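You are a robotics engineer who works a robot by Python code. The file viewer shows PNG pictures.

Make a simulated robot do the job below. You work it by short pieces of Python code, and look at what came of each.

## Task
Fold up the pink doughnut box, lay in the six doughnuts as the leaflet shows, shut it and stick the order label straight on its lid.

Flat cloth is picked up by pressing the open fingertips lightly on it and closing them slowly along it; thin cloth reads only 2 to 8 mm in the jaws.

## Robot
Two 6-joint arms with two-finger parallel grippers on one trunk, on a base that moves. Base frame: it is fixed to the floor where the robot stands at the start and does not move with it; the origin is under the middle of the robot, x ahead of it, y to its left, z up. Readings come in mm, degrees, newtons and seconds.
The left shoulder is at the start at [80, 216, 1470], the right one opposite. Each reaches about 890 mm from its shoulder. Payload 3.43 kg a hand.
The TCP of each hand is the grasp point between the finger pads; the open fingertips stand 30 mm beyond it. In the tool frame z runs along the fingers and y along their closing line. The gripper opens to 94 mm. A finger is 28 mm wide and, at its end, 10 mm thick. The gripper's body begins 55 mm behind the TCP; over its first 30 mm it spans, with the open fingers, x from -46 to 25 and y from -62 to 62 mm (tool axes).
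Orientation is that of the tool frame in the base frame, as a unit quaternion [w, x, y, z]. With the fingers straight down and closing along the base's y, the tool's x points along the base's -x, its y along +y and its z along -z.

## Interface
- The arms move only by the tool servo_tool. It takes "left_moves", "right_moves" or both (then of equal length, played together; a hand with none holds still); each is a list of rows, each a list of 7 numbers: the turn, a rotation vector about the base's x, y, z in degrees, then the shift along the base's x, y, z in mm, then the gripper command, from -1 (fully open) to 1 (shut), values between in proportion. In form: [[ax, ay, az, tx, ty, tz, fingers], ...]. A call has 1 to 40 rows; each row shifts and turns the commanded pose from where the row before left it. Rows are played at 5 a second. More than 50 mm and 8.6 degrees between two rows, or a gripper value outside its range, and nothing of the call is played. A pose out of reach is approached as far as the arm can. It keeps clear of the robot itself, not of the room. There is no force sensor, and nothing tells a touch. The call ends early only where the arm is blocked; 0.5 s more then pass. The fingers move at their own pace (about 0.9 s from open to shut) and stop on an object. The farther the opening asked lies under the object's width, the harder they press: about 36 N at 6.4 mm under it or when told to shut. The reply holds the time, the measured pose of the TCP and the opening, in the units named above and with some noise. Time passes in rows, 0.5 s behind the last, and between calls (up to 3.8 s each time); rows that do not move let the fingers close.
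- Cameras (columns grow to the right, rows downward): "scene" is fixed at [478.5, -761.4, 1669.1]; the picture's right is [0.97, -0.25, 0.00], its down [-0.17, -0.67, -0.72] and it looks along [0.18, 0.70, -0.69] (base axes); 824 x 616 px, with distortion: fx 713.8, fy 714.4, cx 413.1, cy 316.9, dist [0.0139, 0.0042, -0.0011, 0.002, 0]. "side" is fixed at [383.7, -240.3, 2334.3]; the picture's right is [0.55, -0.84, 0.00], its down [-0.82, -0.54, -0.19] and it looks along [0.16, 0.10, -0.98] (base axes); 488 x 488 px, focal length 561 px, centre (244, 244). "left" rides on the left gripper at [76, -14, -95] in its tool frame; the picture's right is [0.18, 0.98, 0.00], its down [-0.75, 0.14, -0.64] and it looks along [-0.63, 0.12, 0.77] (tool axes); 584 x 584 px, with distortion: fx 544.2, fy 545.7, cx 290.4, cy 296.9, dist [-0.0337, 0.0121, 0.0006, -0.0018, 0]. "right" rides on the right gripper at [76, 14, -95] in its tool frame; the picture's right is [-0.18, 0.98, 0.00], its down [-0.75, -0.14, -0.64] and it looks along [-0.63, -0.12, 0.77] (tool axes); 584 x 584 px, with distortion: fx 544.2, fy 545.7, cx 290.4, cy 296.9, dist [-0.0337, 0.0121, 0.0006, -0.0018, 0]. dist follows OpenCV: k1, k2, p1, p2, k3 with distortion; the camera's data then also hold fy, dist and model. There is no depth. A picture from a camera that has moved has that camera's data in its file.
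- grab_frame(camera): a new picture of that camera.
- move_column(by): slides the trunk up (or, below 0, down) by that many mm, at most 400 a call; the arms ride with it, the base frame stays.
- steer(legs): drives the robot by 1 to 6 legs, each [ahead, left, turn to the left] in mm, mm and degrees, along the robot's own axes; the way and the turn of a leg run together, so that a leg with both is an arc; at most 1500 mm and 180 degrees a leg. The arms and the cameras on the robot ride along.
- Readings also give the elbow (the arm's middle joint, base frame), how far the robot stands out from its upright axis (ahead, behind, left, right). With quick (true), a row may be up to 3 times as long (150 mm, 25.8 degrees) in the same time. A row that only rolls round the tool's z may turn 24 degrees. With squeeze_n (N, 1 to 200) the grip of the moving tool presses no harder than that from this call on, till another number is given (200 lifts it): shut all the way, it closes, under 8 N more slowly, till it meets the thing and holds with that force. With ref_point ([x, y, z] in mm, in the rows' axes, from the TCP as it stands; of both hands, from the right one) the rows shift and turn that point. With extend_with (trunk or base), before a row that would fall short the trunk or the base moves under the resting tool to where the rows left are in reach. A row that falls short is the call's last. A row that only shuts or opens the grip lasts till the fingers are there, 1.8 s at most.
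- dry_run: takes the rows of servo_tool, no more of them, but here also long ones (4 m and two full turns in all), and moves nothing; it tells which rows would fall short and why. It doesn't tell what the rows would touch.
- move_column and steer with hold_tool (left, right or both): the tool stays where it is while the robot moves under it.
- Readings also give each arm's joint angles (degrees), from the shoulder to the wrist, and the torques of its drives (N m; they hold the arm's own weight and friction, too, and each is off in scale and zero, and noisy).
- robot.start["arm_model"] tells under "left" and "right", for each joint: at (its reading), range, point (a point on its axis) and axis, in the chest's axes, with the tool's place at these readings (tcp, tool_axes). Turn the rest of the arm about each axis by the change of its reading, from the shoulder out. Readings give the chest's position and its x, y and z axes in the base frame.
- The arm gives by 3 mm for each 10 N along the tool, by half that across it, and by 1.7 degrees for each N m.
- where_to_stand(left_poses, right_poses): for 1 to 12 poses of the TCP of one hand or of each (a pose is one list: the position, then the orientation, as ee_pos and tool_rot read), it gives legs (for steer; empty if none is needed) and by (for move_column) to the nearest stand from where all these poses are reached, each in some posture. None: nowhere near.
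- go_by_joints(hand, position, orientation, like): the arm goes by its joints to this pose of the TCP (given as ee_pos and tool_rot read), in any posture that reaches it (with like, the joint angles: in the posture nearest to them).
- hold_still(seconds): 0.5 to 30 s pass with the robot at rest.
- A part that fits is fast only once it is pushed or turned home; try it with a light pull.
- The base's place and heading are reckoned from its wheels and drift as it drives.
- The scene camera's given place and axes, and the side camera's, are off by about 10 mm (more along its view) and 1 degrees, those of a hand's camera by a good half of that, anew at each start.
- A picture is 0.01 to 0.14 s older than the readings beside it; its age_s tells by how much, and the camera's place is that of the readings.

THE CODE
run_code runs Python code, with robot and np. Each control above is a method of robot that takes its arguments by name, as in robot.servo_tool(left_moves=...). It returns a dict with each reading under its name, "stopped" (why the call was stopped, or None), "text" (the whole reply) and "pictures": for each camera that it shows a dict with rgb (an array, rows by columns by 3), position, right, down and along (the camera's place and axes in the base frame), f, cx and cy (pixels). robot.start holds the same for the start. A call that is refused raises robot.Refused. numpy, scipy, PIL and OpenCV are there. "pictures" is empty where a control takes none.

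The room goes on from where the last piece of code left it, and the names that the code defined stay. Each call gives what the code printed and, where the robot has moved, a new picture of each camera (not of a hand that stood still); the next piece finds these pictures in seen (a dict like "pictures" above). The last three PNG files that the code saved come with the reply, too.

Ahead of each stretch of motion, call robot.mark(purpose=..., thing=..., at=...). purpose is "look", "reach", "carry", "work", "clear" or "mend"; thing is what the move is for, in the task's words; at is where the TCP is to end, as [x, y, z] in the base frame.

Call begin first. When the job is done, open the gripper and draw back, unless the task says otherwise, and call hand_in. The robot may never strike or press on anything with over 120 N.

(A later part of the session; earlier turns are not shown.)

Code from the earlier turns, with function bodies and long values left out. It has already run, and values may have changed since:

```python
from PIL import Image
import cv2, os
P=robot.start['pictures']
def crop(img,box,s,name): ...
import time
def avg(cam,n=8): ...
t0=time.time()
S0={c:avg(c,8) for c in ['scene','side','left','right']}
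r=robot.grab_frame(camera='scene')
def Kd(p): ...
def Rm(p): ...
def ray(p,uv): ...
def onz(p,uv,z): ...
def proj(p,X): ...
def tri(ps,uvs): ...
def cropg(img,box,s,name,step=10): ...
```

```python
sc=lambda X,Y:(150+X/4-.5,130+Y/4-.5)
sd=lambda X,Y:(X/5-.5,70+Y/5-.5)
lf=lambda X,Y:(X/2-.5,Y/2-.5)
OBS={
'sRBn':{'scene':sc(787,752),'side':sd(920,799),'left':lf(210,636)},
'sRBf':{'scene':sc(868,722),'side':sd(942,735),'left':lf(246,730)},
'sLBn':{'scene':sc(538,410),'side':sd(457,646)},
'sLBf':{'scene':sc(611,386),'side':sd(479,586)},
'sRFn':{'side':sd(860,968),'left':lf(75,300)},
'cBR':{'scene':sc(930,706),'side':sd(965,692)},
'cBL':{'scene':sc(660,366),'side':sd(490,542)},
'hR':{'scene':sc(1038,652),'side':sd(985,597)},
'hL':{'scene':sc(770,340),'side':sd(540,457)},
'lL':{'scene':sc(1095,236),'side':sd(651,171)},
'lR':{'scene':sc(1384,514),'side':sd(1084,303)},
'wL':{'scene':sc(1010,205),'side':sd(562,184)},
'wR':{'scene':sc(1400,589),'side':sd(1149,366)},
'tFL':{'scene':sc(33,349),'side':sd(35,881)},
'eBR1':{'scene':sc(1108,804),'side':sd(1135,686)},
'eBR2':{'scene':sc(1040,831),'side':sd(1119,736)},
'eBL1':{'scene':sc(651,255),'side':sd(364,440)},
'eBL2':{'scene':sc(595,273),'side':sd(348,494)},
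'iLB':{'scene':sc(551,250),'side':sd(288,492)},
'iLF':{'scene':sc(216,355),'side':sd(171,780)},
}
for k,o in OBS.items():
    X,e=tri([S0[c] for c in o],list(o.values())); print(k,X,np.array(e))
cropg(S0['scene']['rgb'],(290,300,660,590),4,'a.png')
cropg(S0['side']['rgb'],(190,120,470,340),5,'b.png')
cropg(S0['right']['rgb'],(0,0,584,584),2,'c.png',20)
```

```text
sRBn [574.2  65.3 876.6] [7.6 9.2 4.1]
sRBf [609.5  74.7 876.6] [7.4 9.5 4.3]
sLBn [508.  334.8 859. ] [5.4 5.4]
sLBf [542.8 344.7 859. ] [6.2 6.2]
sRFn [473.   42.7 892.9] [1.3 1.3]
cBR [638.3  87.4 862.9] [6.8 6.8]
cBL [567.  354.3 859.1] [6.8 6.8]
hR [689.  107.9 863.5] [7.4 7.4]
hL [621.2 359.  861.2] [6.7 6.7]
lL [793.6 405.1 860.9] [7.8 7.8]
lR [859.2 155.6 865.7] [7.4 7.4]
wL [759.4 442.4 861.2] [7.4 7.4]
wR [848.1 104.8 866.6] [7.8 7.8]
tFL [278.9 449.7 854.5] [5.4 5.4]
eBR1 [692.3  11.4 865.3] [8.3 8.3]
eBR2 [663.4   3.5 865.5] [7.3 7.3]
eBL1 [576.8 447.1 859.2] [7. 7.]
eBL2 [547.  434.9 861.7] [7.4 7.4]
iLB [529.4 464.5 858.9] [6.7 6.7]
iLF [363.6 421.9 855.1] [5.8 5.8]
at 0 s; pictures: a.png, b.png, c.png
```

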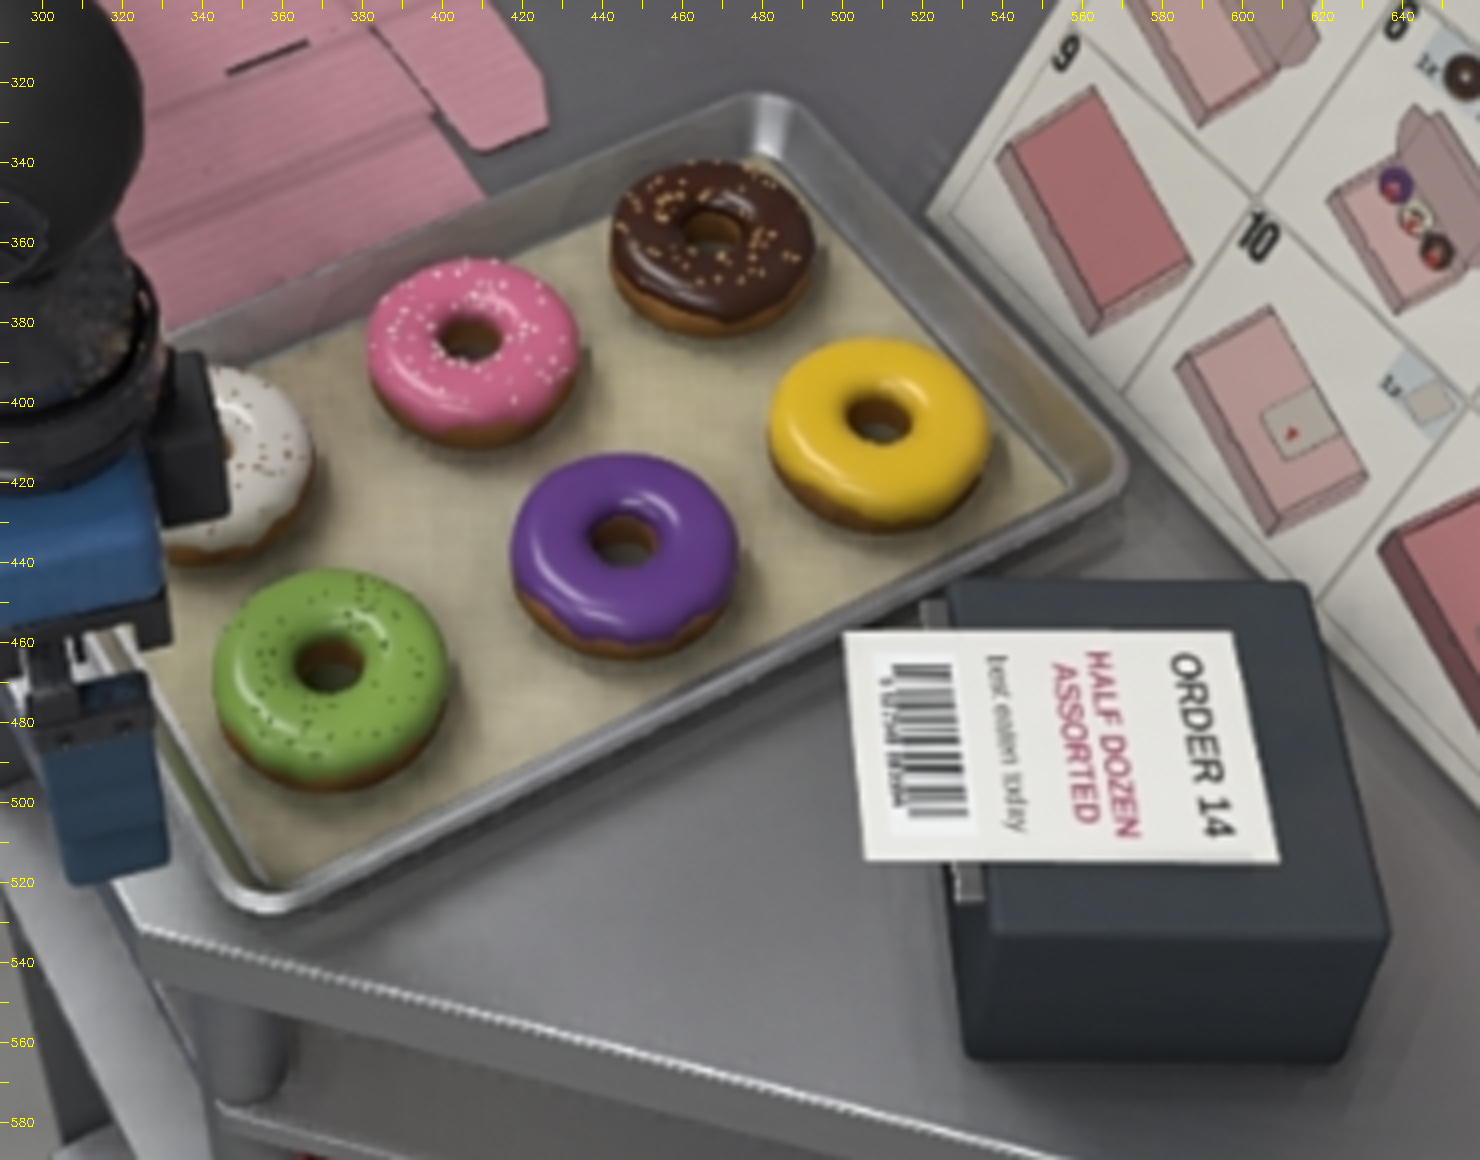

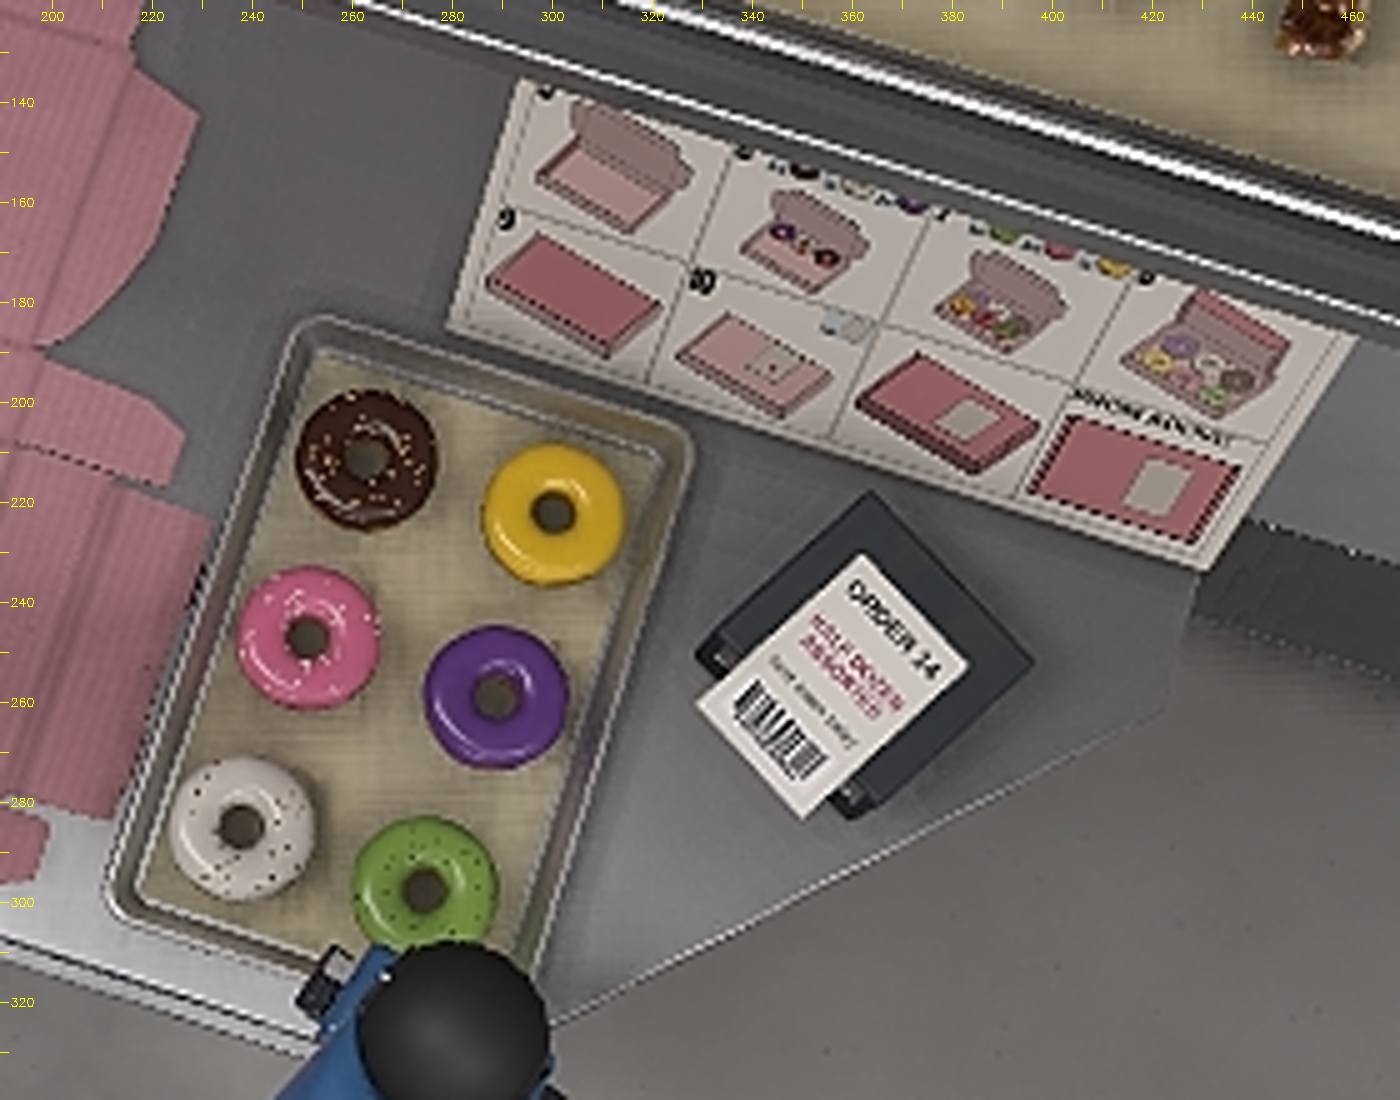

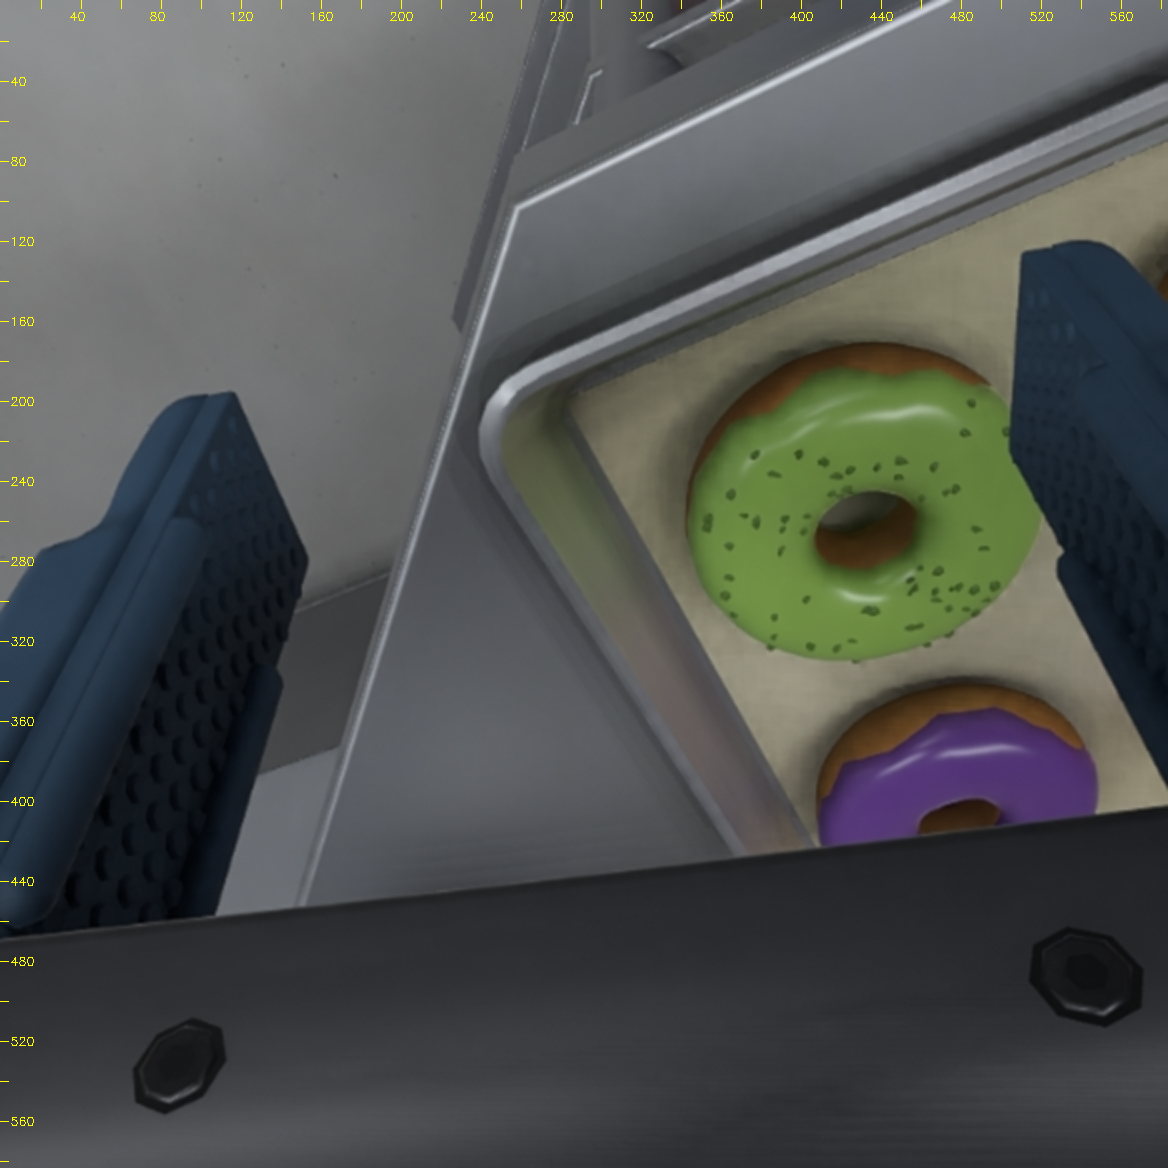

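```python
from scipy.spatial.transform import Rotation as Rot
def q2R(q): return Rot.from_quat([q[1],q[2],q[3],q[0]]).as_matrix()
def R2q(R): q=Rot.from_matrix(R).as_quat(); return [q[3],q[0],q[1],q[2]]
st=robot.start
for h in ['left','right']:
    R=q2R(st[h+'_tool_rot']);t=np.array(st[h+'_ee_pos'])
    pts=np.array([[x,y,30] for y in(-47,47) for x in (14,-14)])
    W=pts@R.T+t
    print(h,proj(S0[h],W)*2+1)
    pts=np.array([[x,y,30] for y in(-57,-47,47,57) for x in (14,-14)])
    W=pts@R.T+t
    print(proj(S0['scene'],W)); print(proj(S0['side'],W))
cropg(S0['scene']['rgb'],(150,150,300,300),8,'a.png')
cropg(S0['scene']['rgb'],(230,380,380,530),8,'b.png')
cropg(S0['side']['rgb'],(70,200,170,300),10,'c.png')
```

```text
left [[215.4 286.5]
 [220.3 474.7]
 [938.9 411.7]
 [865.8 573.3]]
[[237.1 282.7]
 [256.1 279.7]
 [236.6 278.5]
 [255.4 275.4]
 [232.1 240.9]
 [249.9 238.3]
 [231.6 237.2]
 [249.3 234.6]]
[[144.2 266.4]
 [150.7 257.1]
 [140.8 264.2]
 [147.4 254.9]
 [109.8 243.7]
 [116.4 234.5]
 [106.6 241.5]
 [113.2 232.3]]
right [[208.5 407.7]
 [284.7 572.7]
 [944.5 282. ]
 [939.9 473.7]]
[[298.8 519.9]
 [324.2 514.1]
 [297.5 512. ]
 [322.7 506.3]
 [286.7 444. ]
 [310.  439.1]
 [285.6 437.3]
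 [308.8 432.6]]
[[294.8 348.4]
 [301.  338.5]
 [291.2 346.1]
 [297.4 336.1]
 [258.2 324.4]
 [264.5 314.6]
 [254.7 322.1]
 [261.  312.4]]
at 0 s; pictures: a.png, b.png, c.png
```

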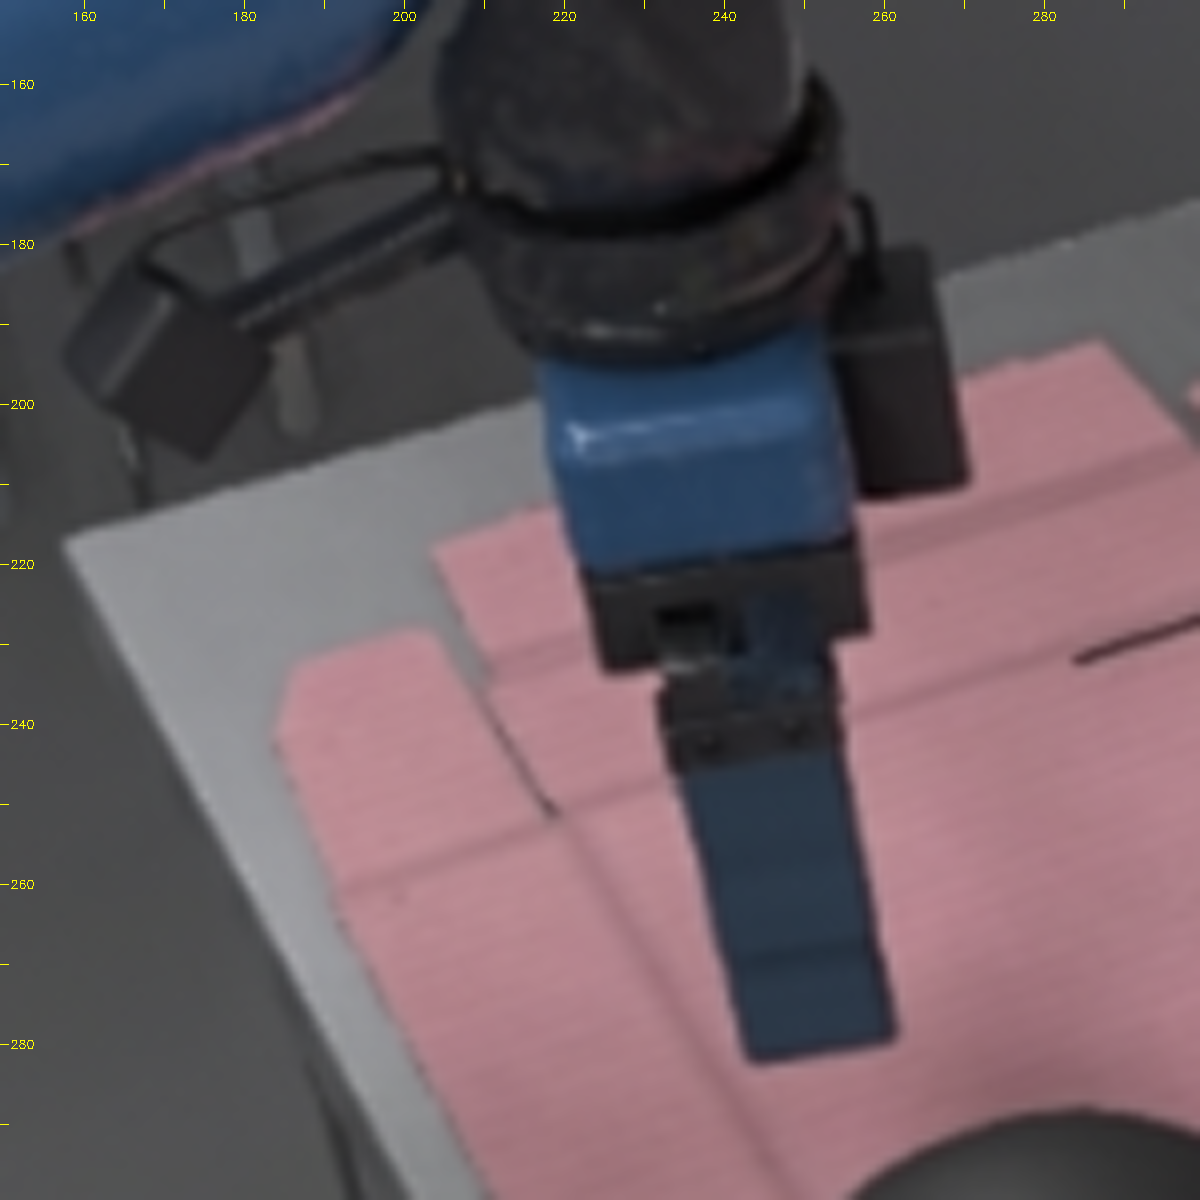

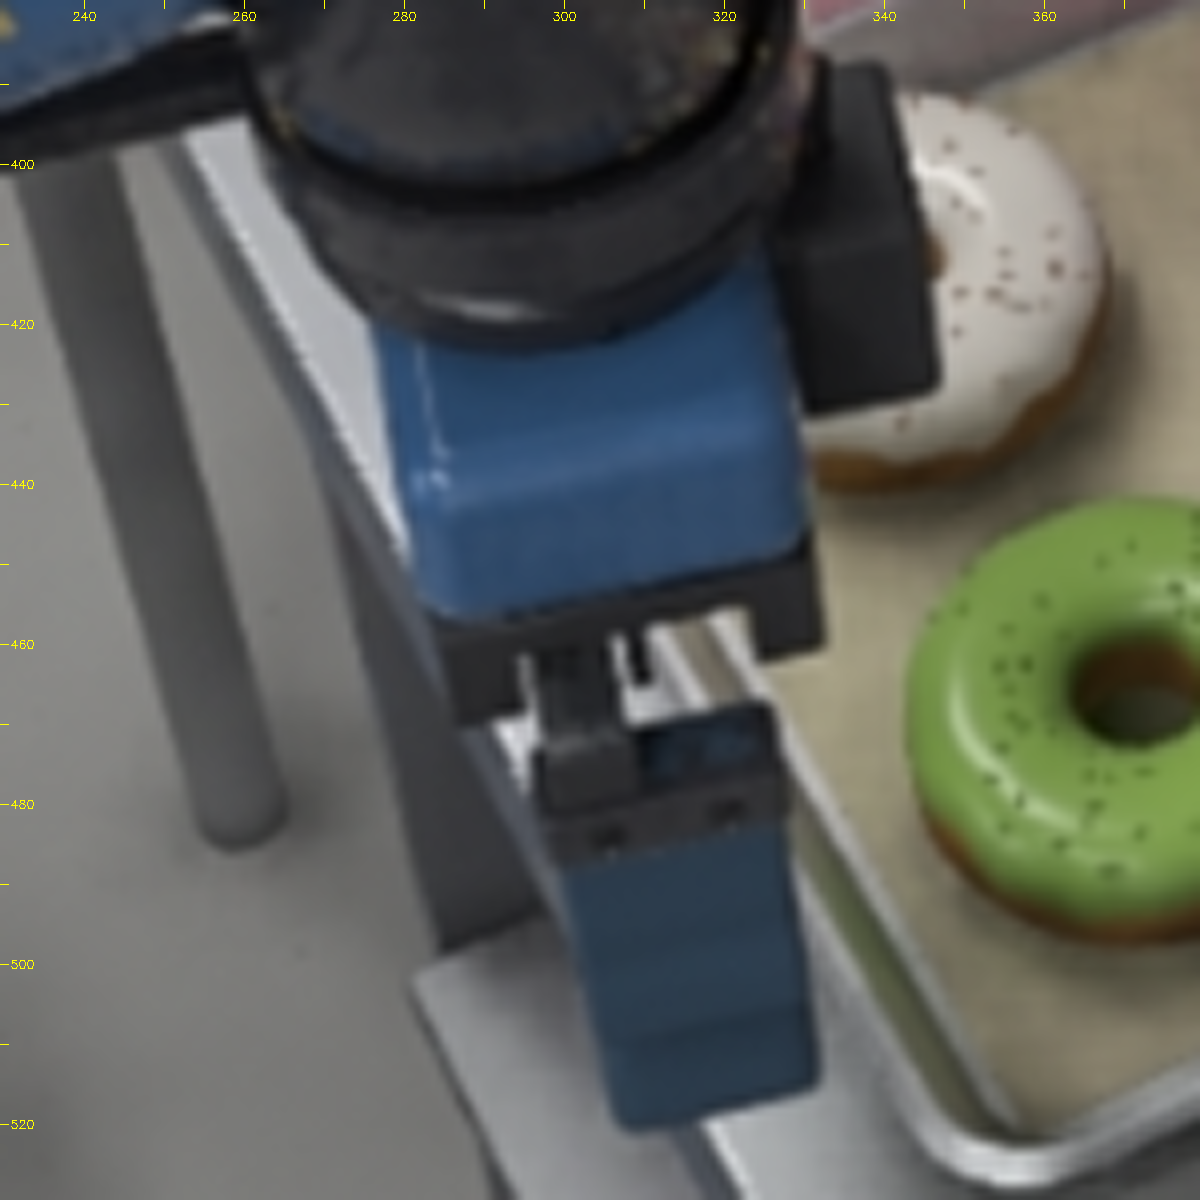

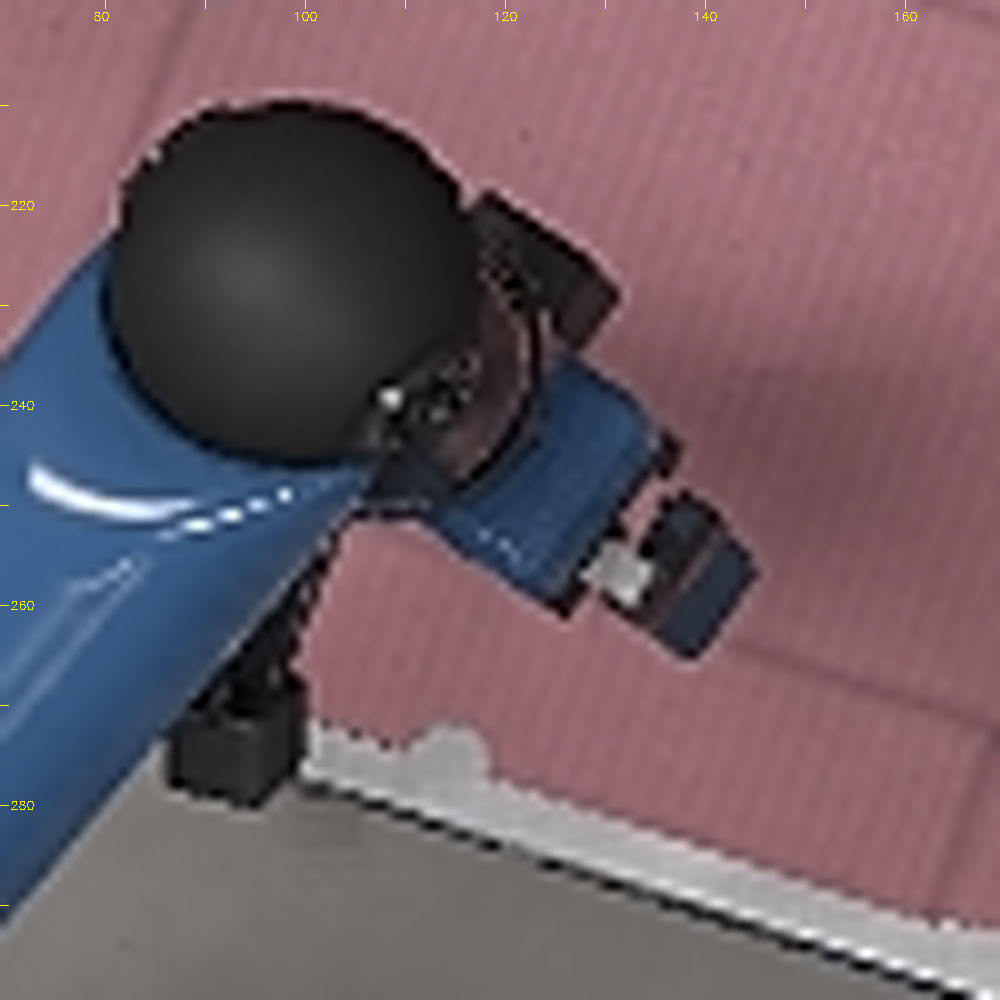

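```python
from scipy.optimize import least_squares
CAMS=['scene','side','left','right']
CAL={c:np.zeros(6) for c in CAMS}
def corr(p,cam,d=None):
    d=CAL[cam] if d is None else d
    R=Rm(p); u,s,vt=np.linalg.svd(R); R=u@vt
    q=dict(p); q['position']=np.array(p['position'])+d[3:]@R
    R2=Rot.from_rotvec(np.radians(d[:3])).as_matrix().T@R
    q['right'],q['down'],q['along']=R2
    return q
def toolpt(r,h,p): return q2R(r[h+'_tool_rot'])@np.array(p,float)+np.array(r[h+'_ee_pos'])
# known 3D points: (cam, pic, X, uv, sigma px)
KN=[]
KN+=[('scene',S0['scene'],toolpt(st,'left',(14,-55,29)),(242.7,281.8),1),('scene',S0['scene'],toolpt(st,'left',(-14,-55,29)),(261.2,279.3),1),
('scene',S0['scene'],toolpt(st,'right',(14,-55,29)),(306,520.7),1.3),('scene',S0['scene'],toolpt(st,'right',(-14,-55,29)),(331.3,515),1.3),
('side',S0['side'],toolpt(st,'left',(14,-55,29)),(138.3,265.3),1),('side',S0['side'],toolpt(st,'left',(-14,-55,29)),(144.7,256.3),1),
('side',S0['side'],toolpt(st,'left',(0,0,-205)),(98.3,227.3),1),('side',S0['side'],toolpt(st,'right',(0,0,-205)),(280.5,326.5),1),
('scene',S0['scene'],toolpt(st,'right',(0,0,-205)),(284,329),1.5),('scene',S0['scene'],toolpt(st,'left',(0,0,-205)),(219,119),1.5)]
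for h,uv in {'left':[(230,280),(235,465),(965,407),(893,565)],'right':[(233,393),(308,560),(1023,253),(1012,452)]}.items():
    for p,u in zip([[x,y,30] for y in(-47,47) for x in (14,-14)],uv):
        KN.append((h,S0[h],toolpt(st,h,p),lf(*u),3))
sc2=lambda X,Y:(290+X/4-.5,300+Y/4-.5)
sd2=lambda X,Y:(190+X/5-.5,120+Y/5-.5)
PT={k:[(c,S0[c],uv) for c,uv in o.items()] for k,o in OBS.items()}
PT['tFR']=[('scene',S0['scene'],sc2(141,927)),('right',S0['right'],lf(516,208))]
PT['lab1']=[('scene',S0['scene'],sc2(843,632)),('side',S0['side'],sd2(696,704))]
PT['lab2']=[('scene',S0['scene'],sc2(865,859)),('side',S0['side'],sd2(802,818))]
PT['lab3']=[('scene',S0['scene'],sc2(1280,863)),('side',S0['side'],sd2(969,665))]
PT['lab4']=[('scene',S0['scene'],sc2(1231,632)),('side',S0['side'],sd2(862,554))]
PT['leaf1']=[('scene',S0['scene'],sc2(925,212)),('side',S0['side'],sd2(446,326))]
PT['leaf2']=[('scene',S0['scene'],(620+742/6-.5,380+1265/6-.5)),('side',S0['side'],sd2(1207,571))]
PT['dgreen']=[('scene',S0['scene'],sc2(329,664)),('side',S0['side'],sd2(425,890)),('right',S0['right'],lf(866,530))]
for k,a,b in [('dpurple',(622,541),(496,697)),('dyellow',(878,417),(553,513)),('dchoc',(713,230),(367,459)),('dpink',(470,338),(308,638))]:
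    PT[k]=[('scene',S0['scene'],sc2(*a)),('side',S0['side'],sd2(*b))]
FLAT={k:0 for k in OBS}; FLAT['tFL']=-2; FLAT['tFR']=-2
ZOBS=[]
def BA(verbose=True):
    global ZT,XP
    keys=list(PT)
    X0=np.array([tri([corr(p,c) for c,p,u in PT[k]],[u for c,p,u in PT[k]])[0] for k in keys])
    x0=np.r_[np.concatenate([CAL[c] for c in CAMS]),870,X0.ravel()]
    def res(x):
        D={c:x[6*i:6*i+6] for i,c in enumerate(CAMS)}; z=x[24]; X=x[25:].reshape(-1,3); r=[]; cache={}
        def cp(c,p):
            if id(p) not in cache: cache[id(p)]=corr(p,c,D[c])
            return cache[id(p)]
        for c in CAMS:
            s=np.array([.6,.6,.6,6,6,12]) if c in('scene','side') else np.array([.4,.4,.4,3,3,5])
            r+=list(D[c]/s)
        for c,p,Xk,uv,s in KN: r+=list((proj(cp(c,p),Xk)[0]-uv)/s)
        for k,Xk in zip(keys,X):
            for c,p,uv in PT[k]:
                s=(0.5 if c in('scene','side') else 1.5)*(3 if k[0]=='d' else 1)
                r+=list((proj(cp(c,p),Xk)[0]-uv)/s)
            if k in FLAT: r.append((Xk[2]-z-FLAT[k])/0.7)
        for zz,s in ZOBS: r.append((z-zz)/s)
        return np.array(r)
    s=least_squares(res,x0,loss='soft_l1',x_scale='jac')
    x=s.x
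    for i,c in enumerate(CAMS): CAL[c]=x[6*i:6*i+6]
    ZT=x[24]; XP={k:X for k,X in zip(keys,x[25:].reshape(-1,3))}
    cov=np.linalg.inv(s.jac.T@s.jac)
    if verbose:
        print('cost',s.cost,'ZT',ZT,np.sqrt(cov[24,24]))
        for c in CAMS: print(c,np.round(CAL[c],2).tolist())
        for k in keys: print(k,XP[k])
        for c,p,Xk,uv,s_ in KN: print(c,proj(corr(p,c),Xk)[0]-uv)
BA()
```

```text
cost 14.868511679796125 ZT 881.9948187557445 1.3316814183527654
scene [0.24, -0.37, 0.31, -3.5, 3.84, 8.67]
side [-0.09, 0.28, -0.19, 3.16, -1.25, 13.32]
left [-0.11, -0.15, -0.07, -2.33, 0.38, 2.12]
right [-0.23, -0.05, 0.07, -5.8, 0.59, 8.75]
sRBn [571.1  60.2 882.1]
sRBf [605.8  69.2 882.1]
sLBn [503.9 310.7 882. ]
sLBf [538.  320.5 881.9]
sRFn [480.1  35.2 881.9]
cBR [631.8  72.3 882. ]
cBL [561.7 330.  881.9]
hR [681.4  92.7 882. ]
hL [614.5 336.1 882. ]
lL [782.5 380.8 881.8]
lR [847.8 140.8 882. ]
wL [749.1 417.6 881.9]
wR [837.5  91.6 882. ]
tFL [281.7 420.7 880.1]
eBR1 [685.6  -0.4 882.1]
eBR2 [656.9  -8.2 882.2]
eBL1 [571.1 420.5 882. ]
eBL2 [542.6 410.6 882.2]
iLB [525.  437.1 882. ]
iLF [364.  392.7 881.8]
tFR [ 477.3 -298.1  880. ]
lab1 [ 694.5 -299.4  954.7]
lab2 [ 674.9 -372.5  955. ]
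lab3 [ 785.2 -402.2  954.6]
lab4 [ 804.6 -329.   955.6]
leaf1 [809.1 -84.  884.9]
leaf2 [ 917.7 -489.7  883.7]
dgreen [ 549.4 -237.2  903.9]
dpurple [ 652.6 -214.   903.4]
dyellow [ 750.8 -187.   904.5]
dchoc [722.5 -90.9 905.7]
dpink [ 625.7 -116.7  903.9]
scene [-0.1  0.6]
scene [ 0.4 -0. ]
scene [ 0.1 -0.6]
scene [ 0.4 -0.8]
side [-0.1  0.2]
side [ 0.2 -0.3]
side [1.2 0.3]
side [ 0.1 -0.2]
scene [-0.2 -0.4]
scene [-0.1 -0.5]
left [ 1.1 -2.1]
left [0.2 1.4]
left [ 0.2 -1.4]
left [-2.3  1.8]
right [-0.5 -3.3]
right [1.2 1.6]
right [-0.3 -1.7]
right [-2.   2.3]
at 0 s; pictures: none, as the robot has not moved
```

```python
d=XP['cBL']-XP['cBR']; d2=XP['lL']-XP['lR']; d3=XP['lL']-XP['hL']; d4=XP['lR']-XP['hR']
print(np.degrees([np.arctan2(-d[0],d[1]),np.arctan2(-d2[0],d2[1]),np.arctan2(d3[1],d3[0]),np.arctan2(d4[1],d4[0])]))
TH=15.2
def Rz(a): return Rot.from_euler('z',a,degrees=True).as_matrix()
def Rx(a): return Rot.from_euler('x',a,degrees=True).as_matrix()
def Ry(a): return Rot.from_euler('y',a,degrees=True).as_matrix()
RB=Rz(TH); OB=(XP['cBL']+XP['cBR'])/2-RB@np.array([89,0,0]); OB[2]=880
print(OB)
def W(p): return np.array(p,float)@RB.T+OB
def B(p): return (np.array(p,float)-OB)@RB
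def ortho(p,cam,z,ur,vr,s,name=None,grid=20):
    q=corr(p,cam)
    us=np.arange(ur[1],ur[0],-1/s); vs=np.arange(vr[1],vr[0],-1/s)
    V,U=np.meshgrid(vs,us); X=W(np.c_[U.ravel(),V.ravel(),np.full(U.size,z)])
    c=(X-q['position'])@Rm(q).T; K,dd=Kd(q)
    x=c[:,0]/c[:,2];y=c[:,1]/c[:,2];r2=x*x+y*y;k=1+dd[0]*r2+dd[1]*r2*r2
    xd=x*k+2*dd[2]*x*y+dd[3]*(r2+2*x*x);yd=y*k+dd[2]*(r2+2*y*y)+2*dd[3]*x*y
    mx=(K[0,0]*xd+K[0,2]);my=(K[1,1]*yd+K[1,2]); mx[(c[:,2]<=0)|(r2>2)]=-100
    im=cv2.remap(p['rgb'],mx.reshape(U.shape).astype(np.float32),my.reshape(U.shape).astype(np.float32),cv2.INTER_CUBIC)
    if grid:
        for u in range(int(np.ceil(ur[0]/grid))*grid,int(ur[1]),grid):
            Y=int(round((ur[1]-u)*s)); cv2.putText(im,str(u),(2,Y+4),0,0.4,(255,255,0),1)
            for v in range(int(np.ceil(vr[0]/grid))*grid,int(vr[1]),grid):
                X_=int(round((vr[1]-v)*s)); cv2.circle(im,(X_,Y),1,(0,255,255),-1)
        for v in range(int(np.ceil(vr[0]/grid))*grid,int(vr[1]),grid):
            X_=int(round((vr[1]-v)*s)); cv2.putText(im,str(v),(X_-12,12),0,0.38,(255,255,0),1)
    if name: Image.fromarray(im).save(name)
    return im
ortho(S0['side'],'side',2,(-180,400),(-300,320),2.3,'a.png');
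ortho(S0['scene'],'scene',2,(-180,400),(-300,320),2.3,'b.png');
ortho(S0['left'],'left',2,(-150,160),(-160,160),4,'c.png');
for k in XP: print(k,B(XP[k]))
```

```text
[15.2 15.2 14.9 16.1]
[510.9 177.8 880. ]
sRBn [  27.3 -129.3    2.1]
sRBf [  63.1 -129.7    2.1]
sLBn [ 28.1 130.    2. ]
sLBf [ 63.6 130.6   1.9]
sRFn [ -67.1 -129.6    1.9]
cBR [  89.  -133.5    2. ]
cBL [ 89.  133.5   1.9]
hR [ 142.3 -126.9    2. ]
hL [141.5 125.6   2. ]
lL [315.3 124.7   1.8]
lR [ 315.4 -124.1    2. ]
wL [292.8 168.9   1.9]
wR [ 292.6 -168.9    2. ]
tFL [-157.5  294.5    0.1]
eBR1 [ 121.9 -217.9    2.1]
eBR2 [  92.1 -217.8    2.2]
eBL1 [121.8 218.4   2. ]
eBL2 [ 91.7 216.3   2.2]
iLB [ 81.6 246.5   2. ]
iLF [-85.4 245.9   1.8]
tFR [-157.2 -450.5   -0. ]
lab1 [  52.1 -508.7   74.7]
lab2 [  14. -574.   75.]
lab3 [ 112.6 -631.7   74.6]
lab4 [ 150.5 -566.1   75.6]
leaf1 [ 219.2 -330.9    4.9]
leaf2 [ 217.6 -750.8    3.7]
dgreen [ -71.6 -410.7   23.9]
dpurple [  34.  -415.2   23.4]
dyellow [ 135.9 -415.    24.5]
dchoc [ 133.7 -314.8   25.7]
dpink [  33.6 -314.4   23.9]
at 0 s; pictures: a.png, b.png, c.png
```

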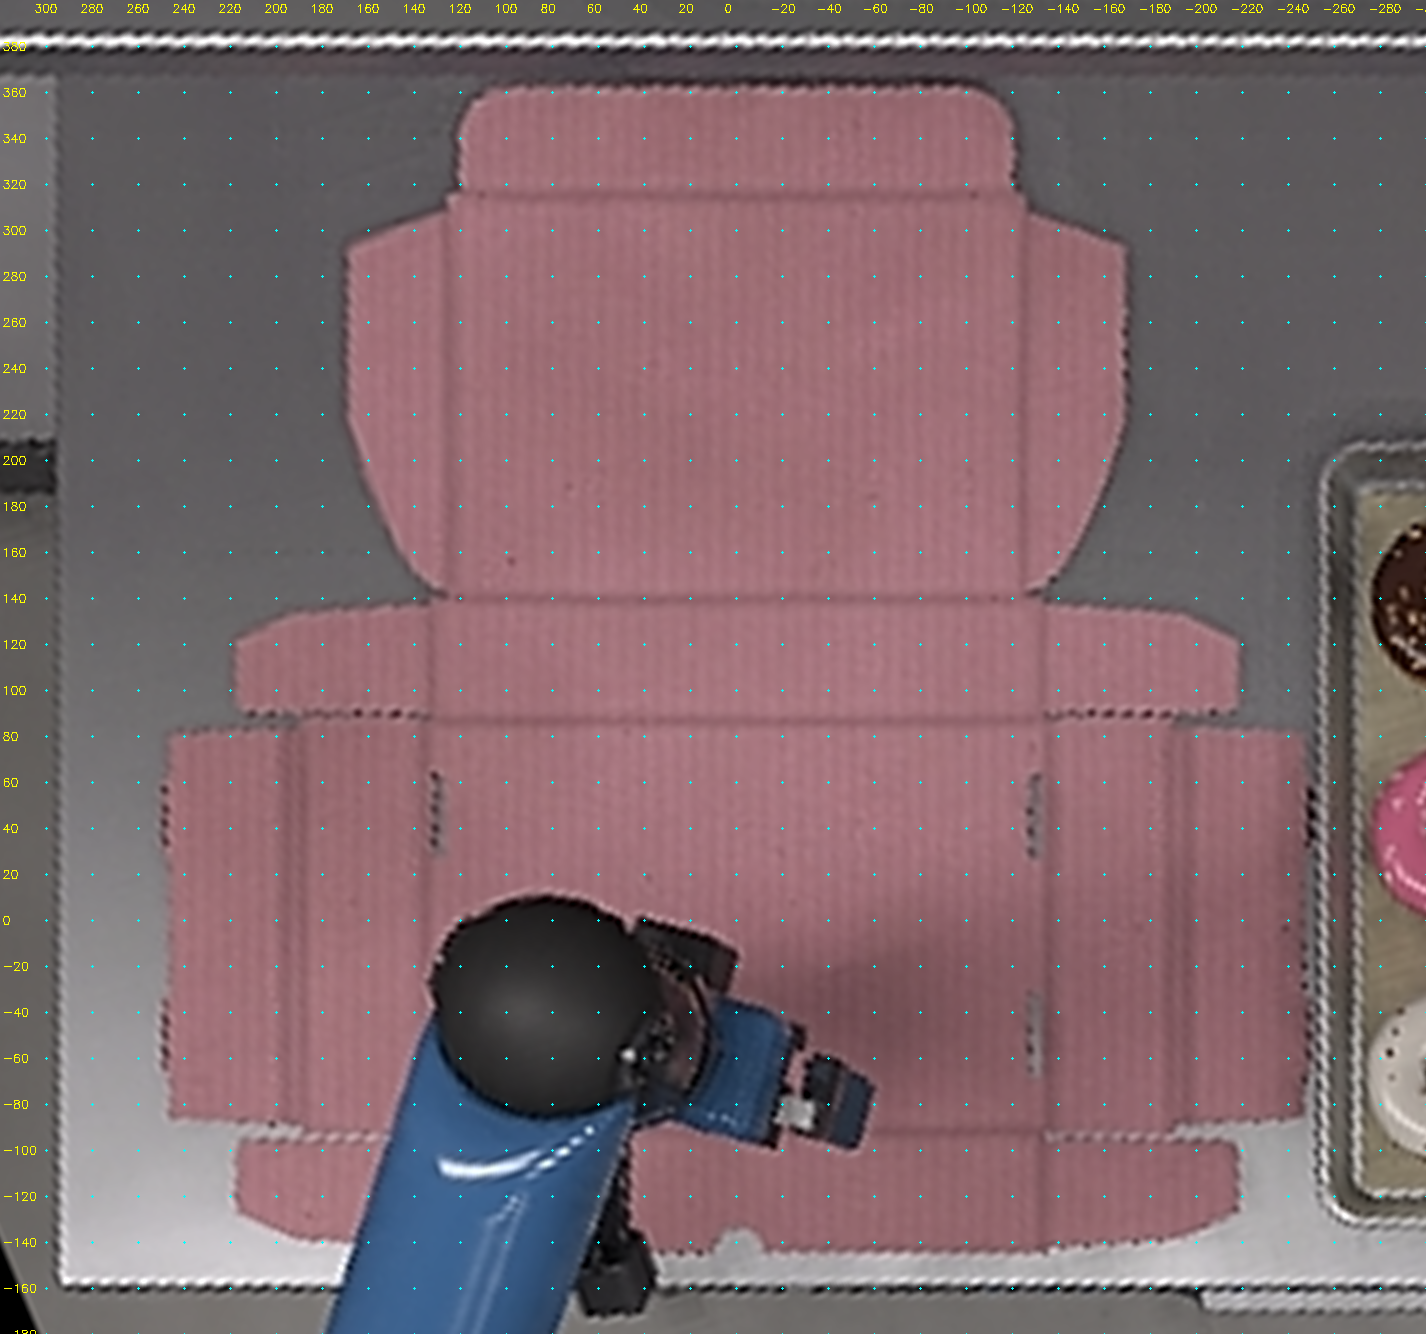

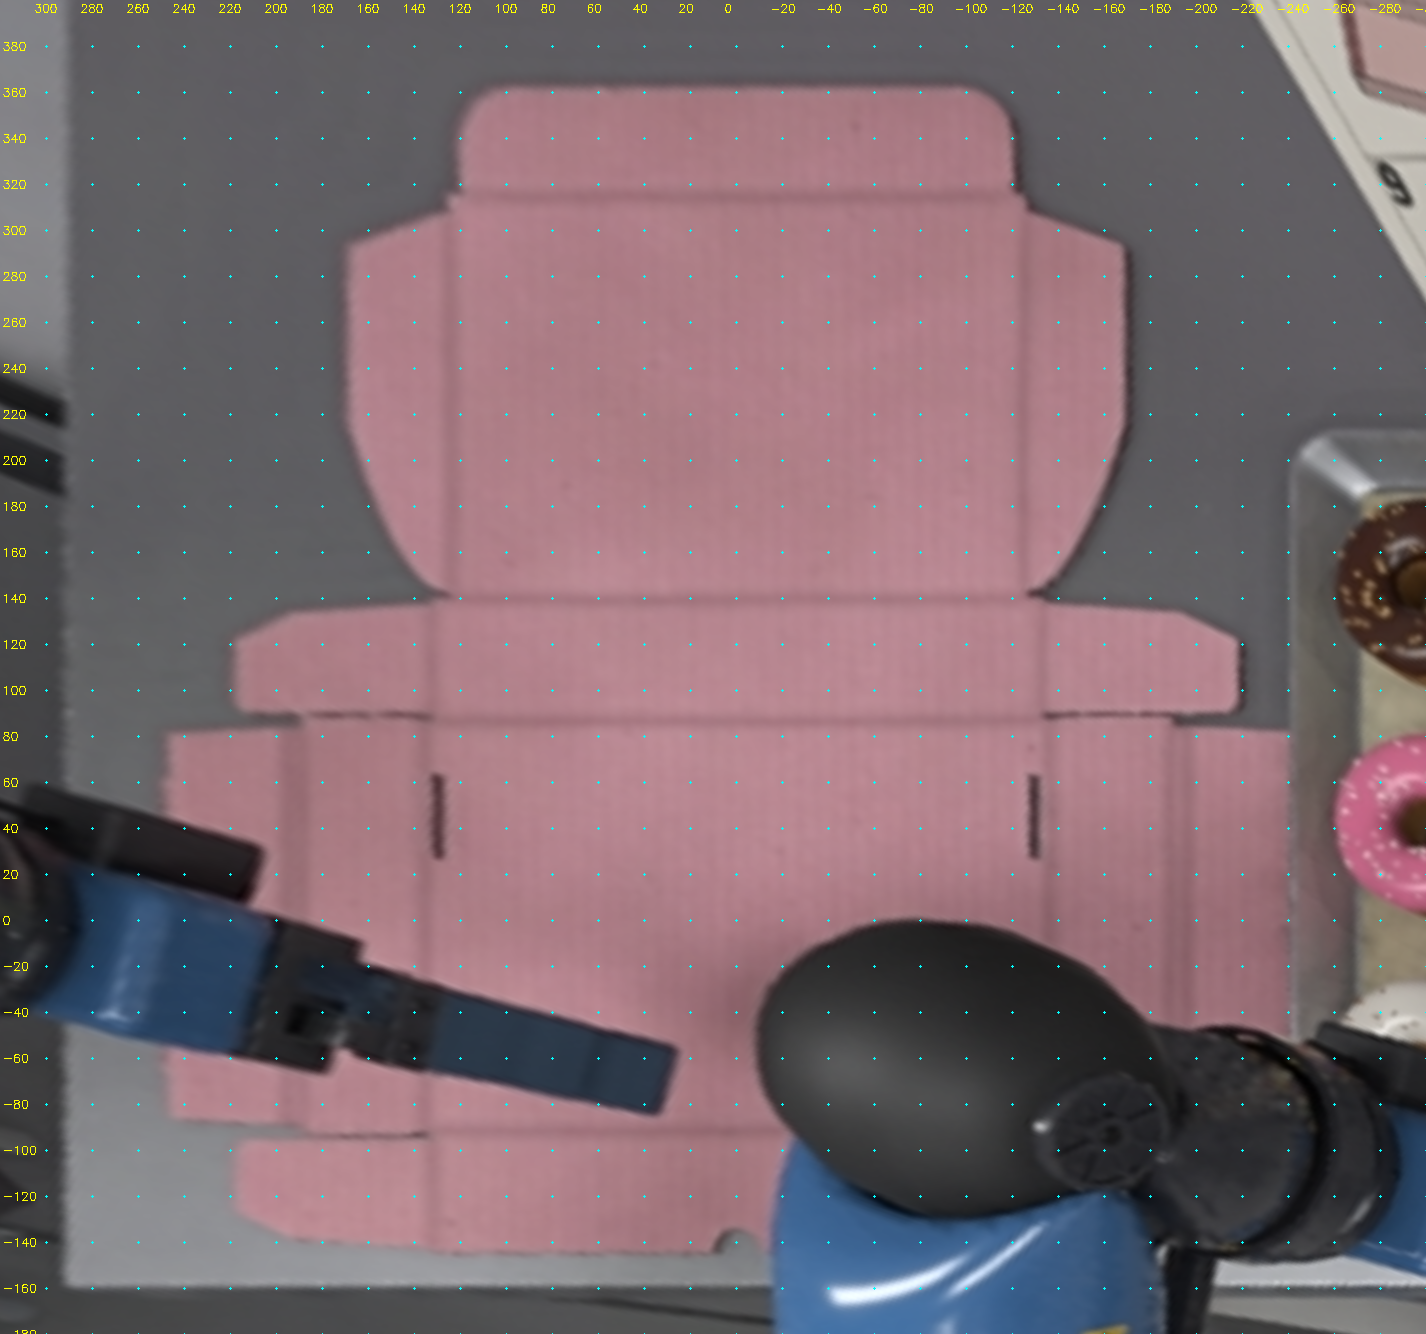

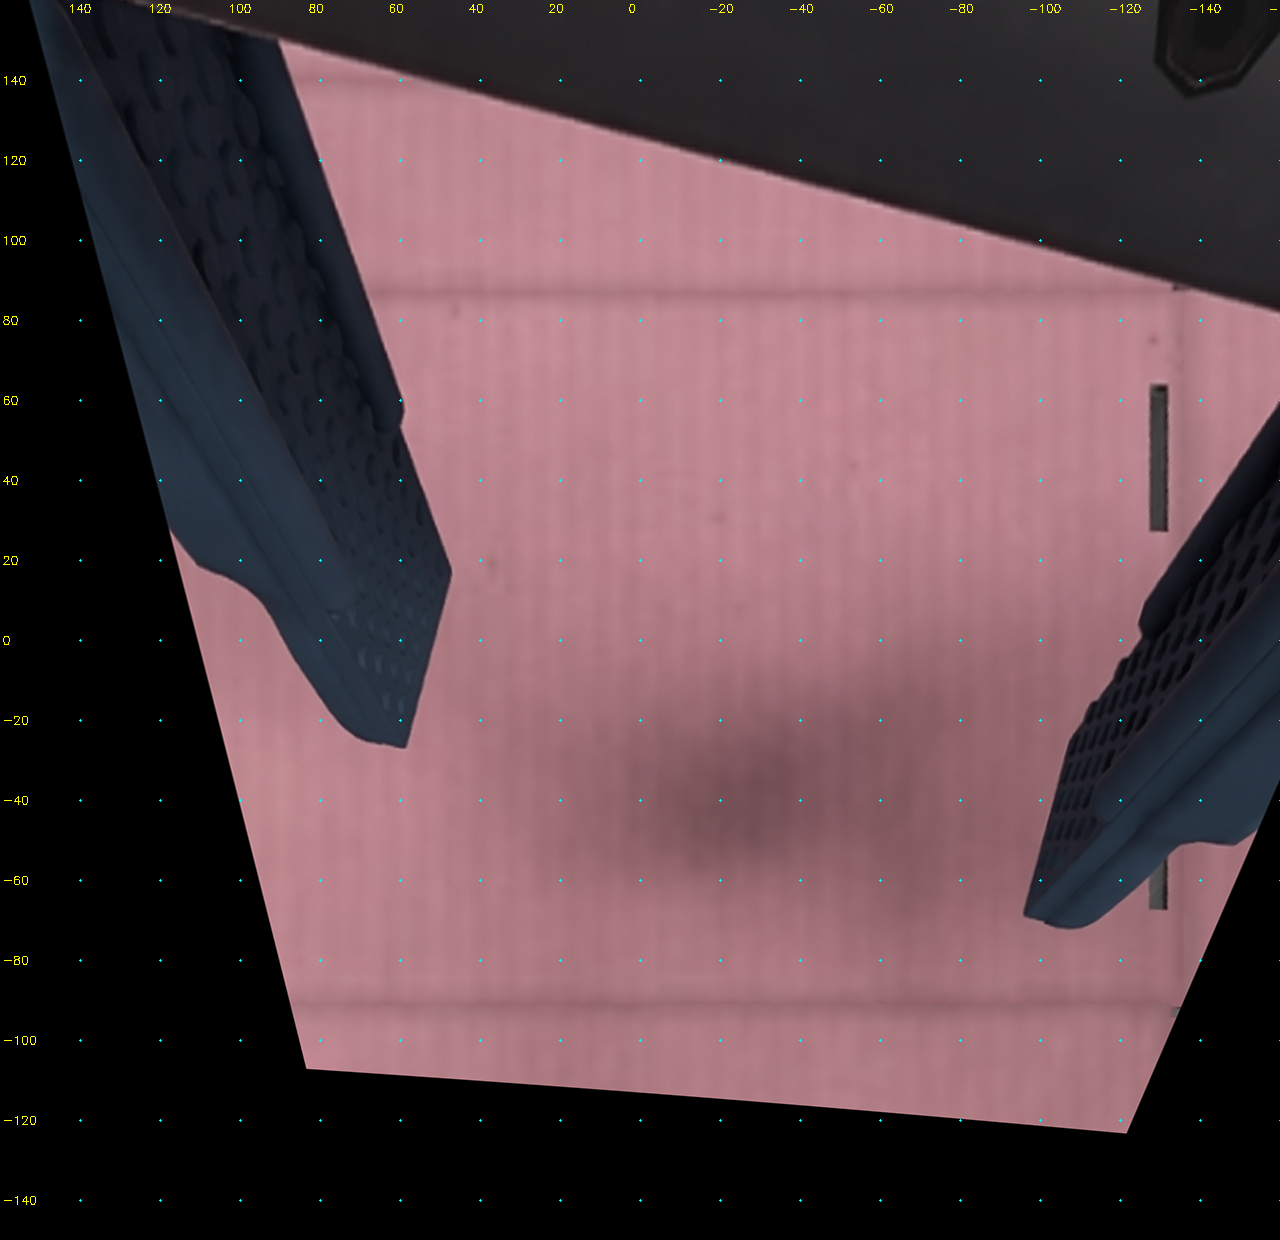

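```python
OB=OB-RB@np.array([2,0,0]); print(OB)
AM=robot.start['arm_model']
JI=[0,1,3,4,5,6]
def fk(h,q,chest):
    m=AM[h]; R=np.eye(3); t=np.zeros(3); pts=[]
    for i in JI:
        a=np.array(m['axis'][i]); p=np.array(m['point'][i])
        pts.append(R@p+t+chest)
        Ri=Rot.from_rotvec(a/np.linalg.norm(a)*np.radians(q[i]-m['at'][i])).as_matrix()
        t=R@(p-Ri@p)+t; R=R@Ri
    return R@np.array(m['tcp'])+t+chest, R@np.array(m['tool_axes']).T, pts
def ik(h,P,R,q0,chest):
    q0=np.array(q0,float)
    def f(x):
        q=q0.copy(); q[JI]=x; p,r,_=fk(h,q,chest)
        return np.r_[p-P,200*Rot.from_matrix(r@R.T).as_rotvec(),1e-3*(x-q0[JI])]
    s=least_squares(f,q0[JI]); q=q0.copy(); q[JI]=s.x
    rg=np.array(AM[h]['range']); mg=min(min(q[i]-rg[i,0],rg[i,1]-q[i]) for i in JI)
    return q,np.linalg.norm(s.fun[:6]),mg
CH=np.array(st['chest position'])
print(fk('left',st['left_joint angles'],CH)[:2])
# wall and shelf
qs=corr(S0['scene'],'scene'); qd=corr(S0['side'],'side')
print('table back corner',B(onz(qs,[sc(1130,25)],880)))
print('cams',B(qs['position']),B(qd['position']))
for uv in [(460,0),(600,0),(823,0),(823,150)]:
    o=B(qs['position']); v=ray(qs,[uv])[0]@RB
    for uu in (445,300,200,150):
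        print(uv,uu,o+v*(uu-o[0])/v[0])
ortho(S0['side'],'side',24,(-200,300),(-760,-220),2.5,'a.png');
```

```text
[508.9 177.3 880. ]
(array([ 438.9,  137. , 1000.2]), array([[-1.,  0.,  0.],
       [-0.,  1.,  0.],
       [-0.,  0., -1.]]))
table back corner [[436.7 291.2   0. ]]
cams [-276.8 -893.   780.3] [-225.8 -372.  1441.5]
(460, 0) 445 [445.  213.8 304.3]
(460, 0) 300 [300.   -8.6 399.9]
(460, 0) 200 [ 200.  -161.9  465.9]
(460, 0) 150 [ 150.  -238.6  498.9]
(600, 0) 445 [ 445.  -137.3  412. ]
(600, 0) 300 [ 300.  -289.1  486. ]
(600, 0) 200 [ 200.  -393.8  537. ]
(600, 0) 150 [ 150.  -446.2  562.5]
(823, 0) 445 [ 445.  -449.8  506.9]
(823, 0) 300 [ 300.  -538.8  561.8]
(823, 0) 200 [ 200.  -600.2  599.7]
(823, 0) 150 [ 150.  -630.9  618.6]
(823, 150) 445 [ 445.  -513.   369.7]
(823, 150) 300 [ 300.  -589.4  452.2]
(823, 150) 200 [ 200.  -642.   509.1]
(823, 150) 150 [ 150.  -668.3  537.5]
at 0 s; pictures: a.png
```

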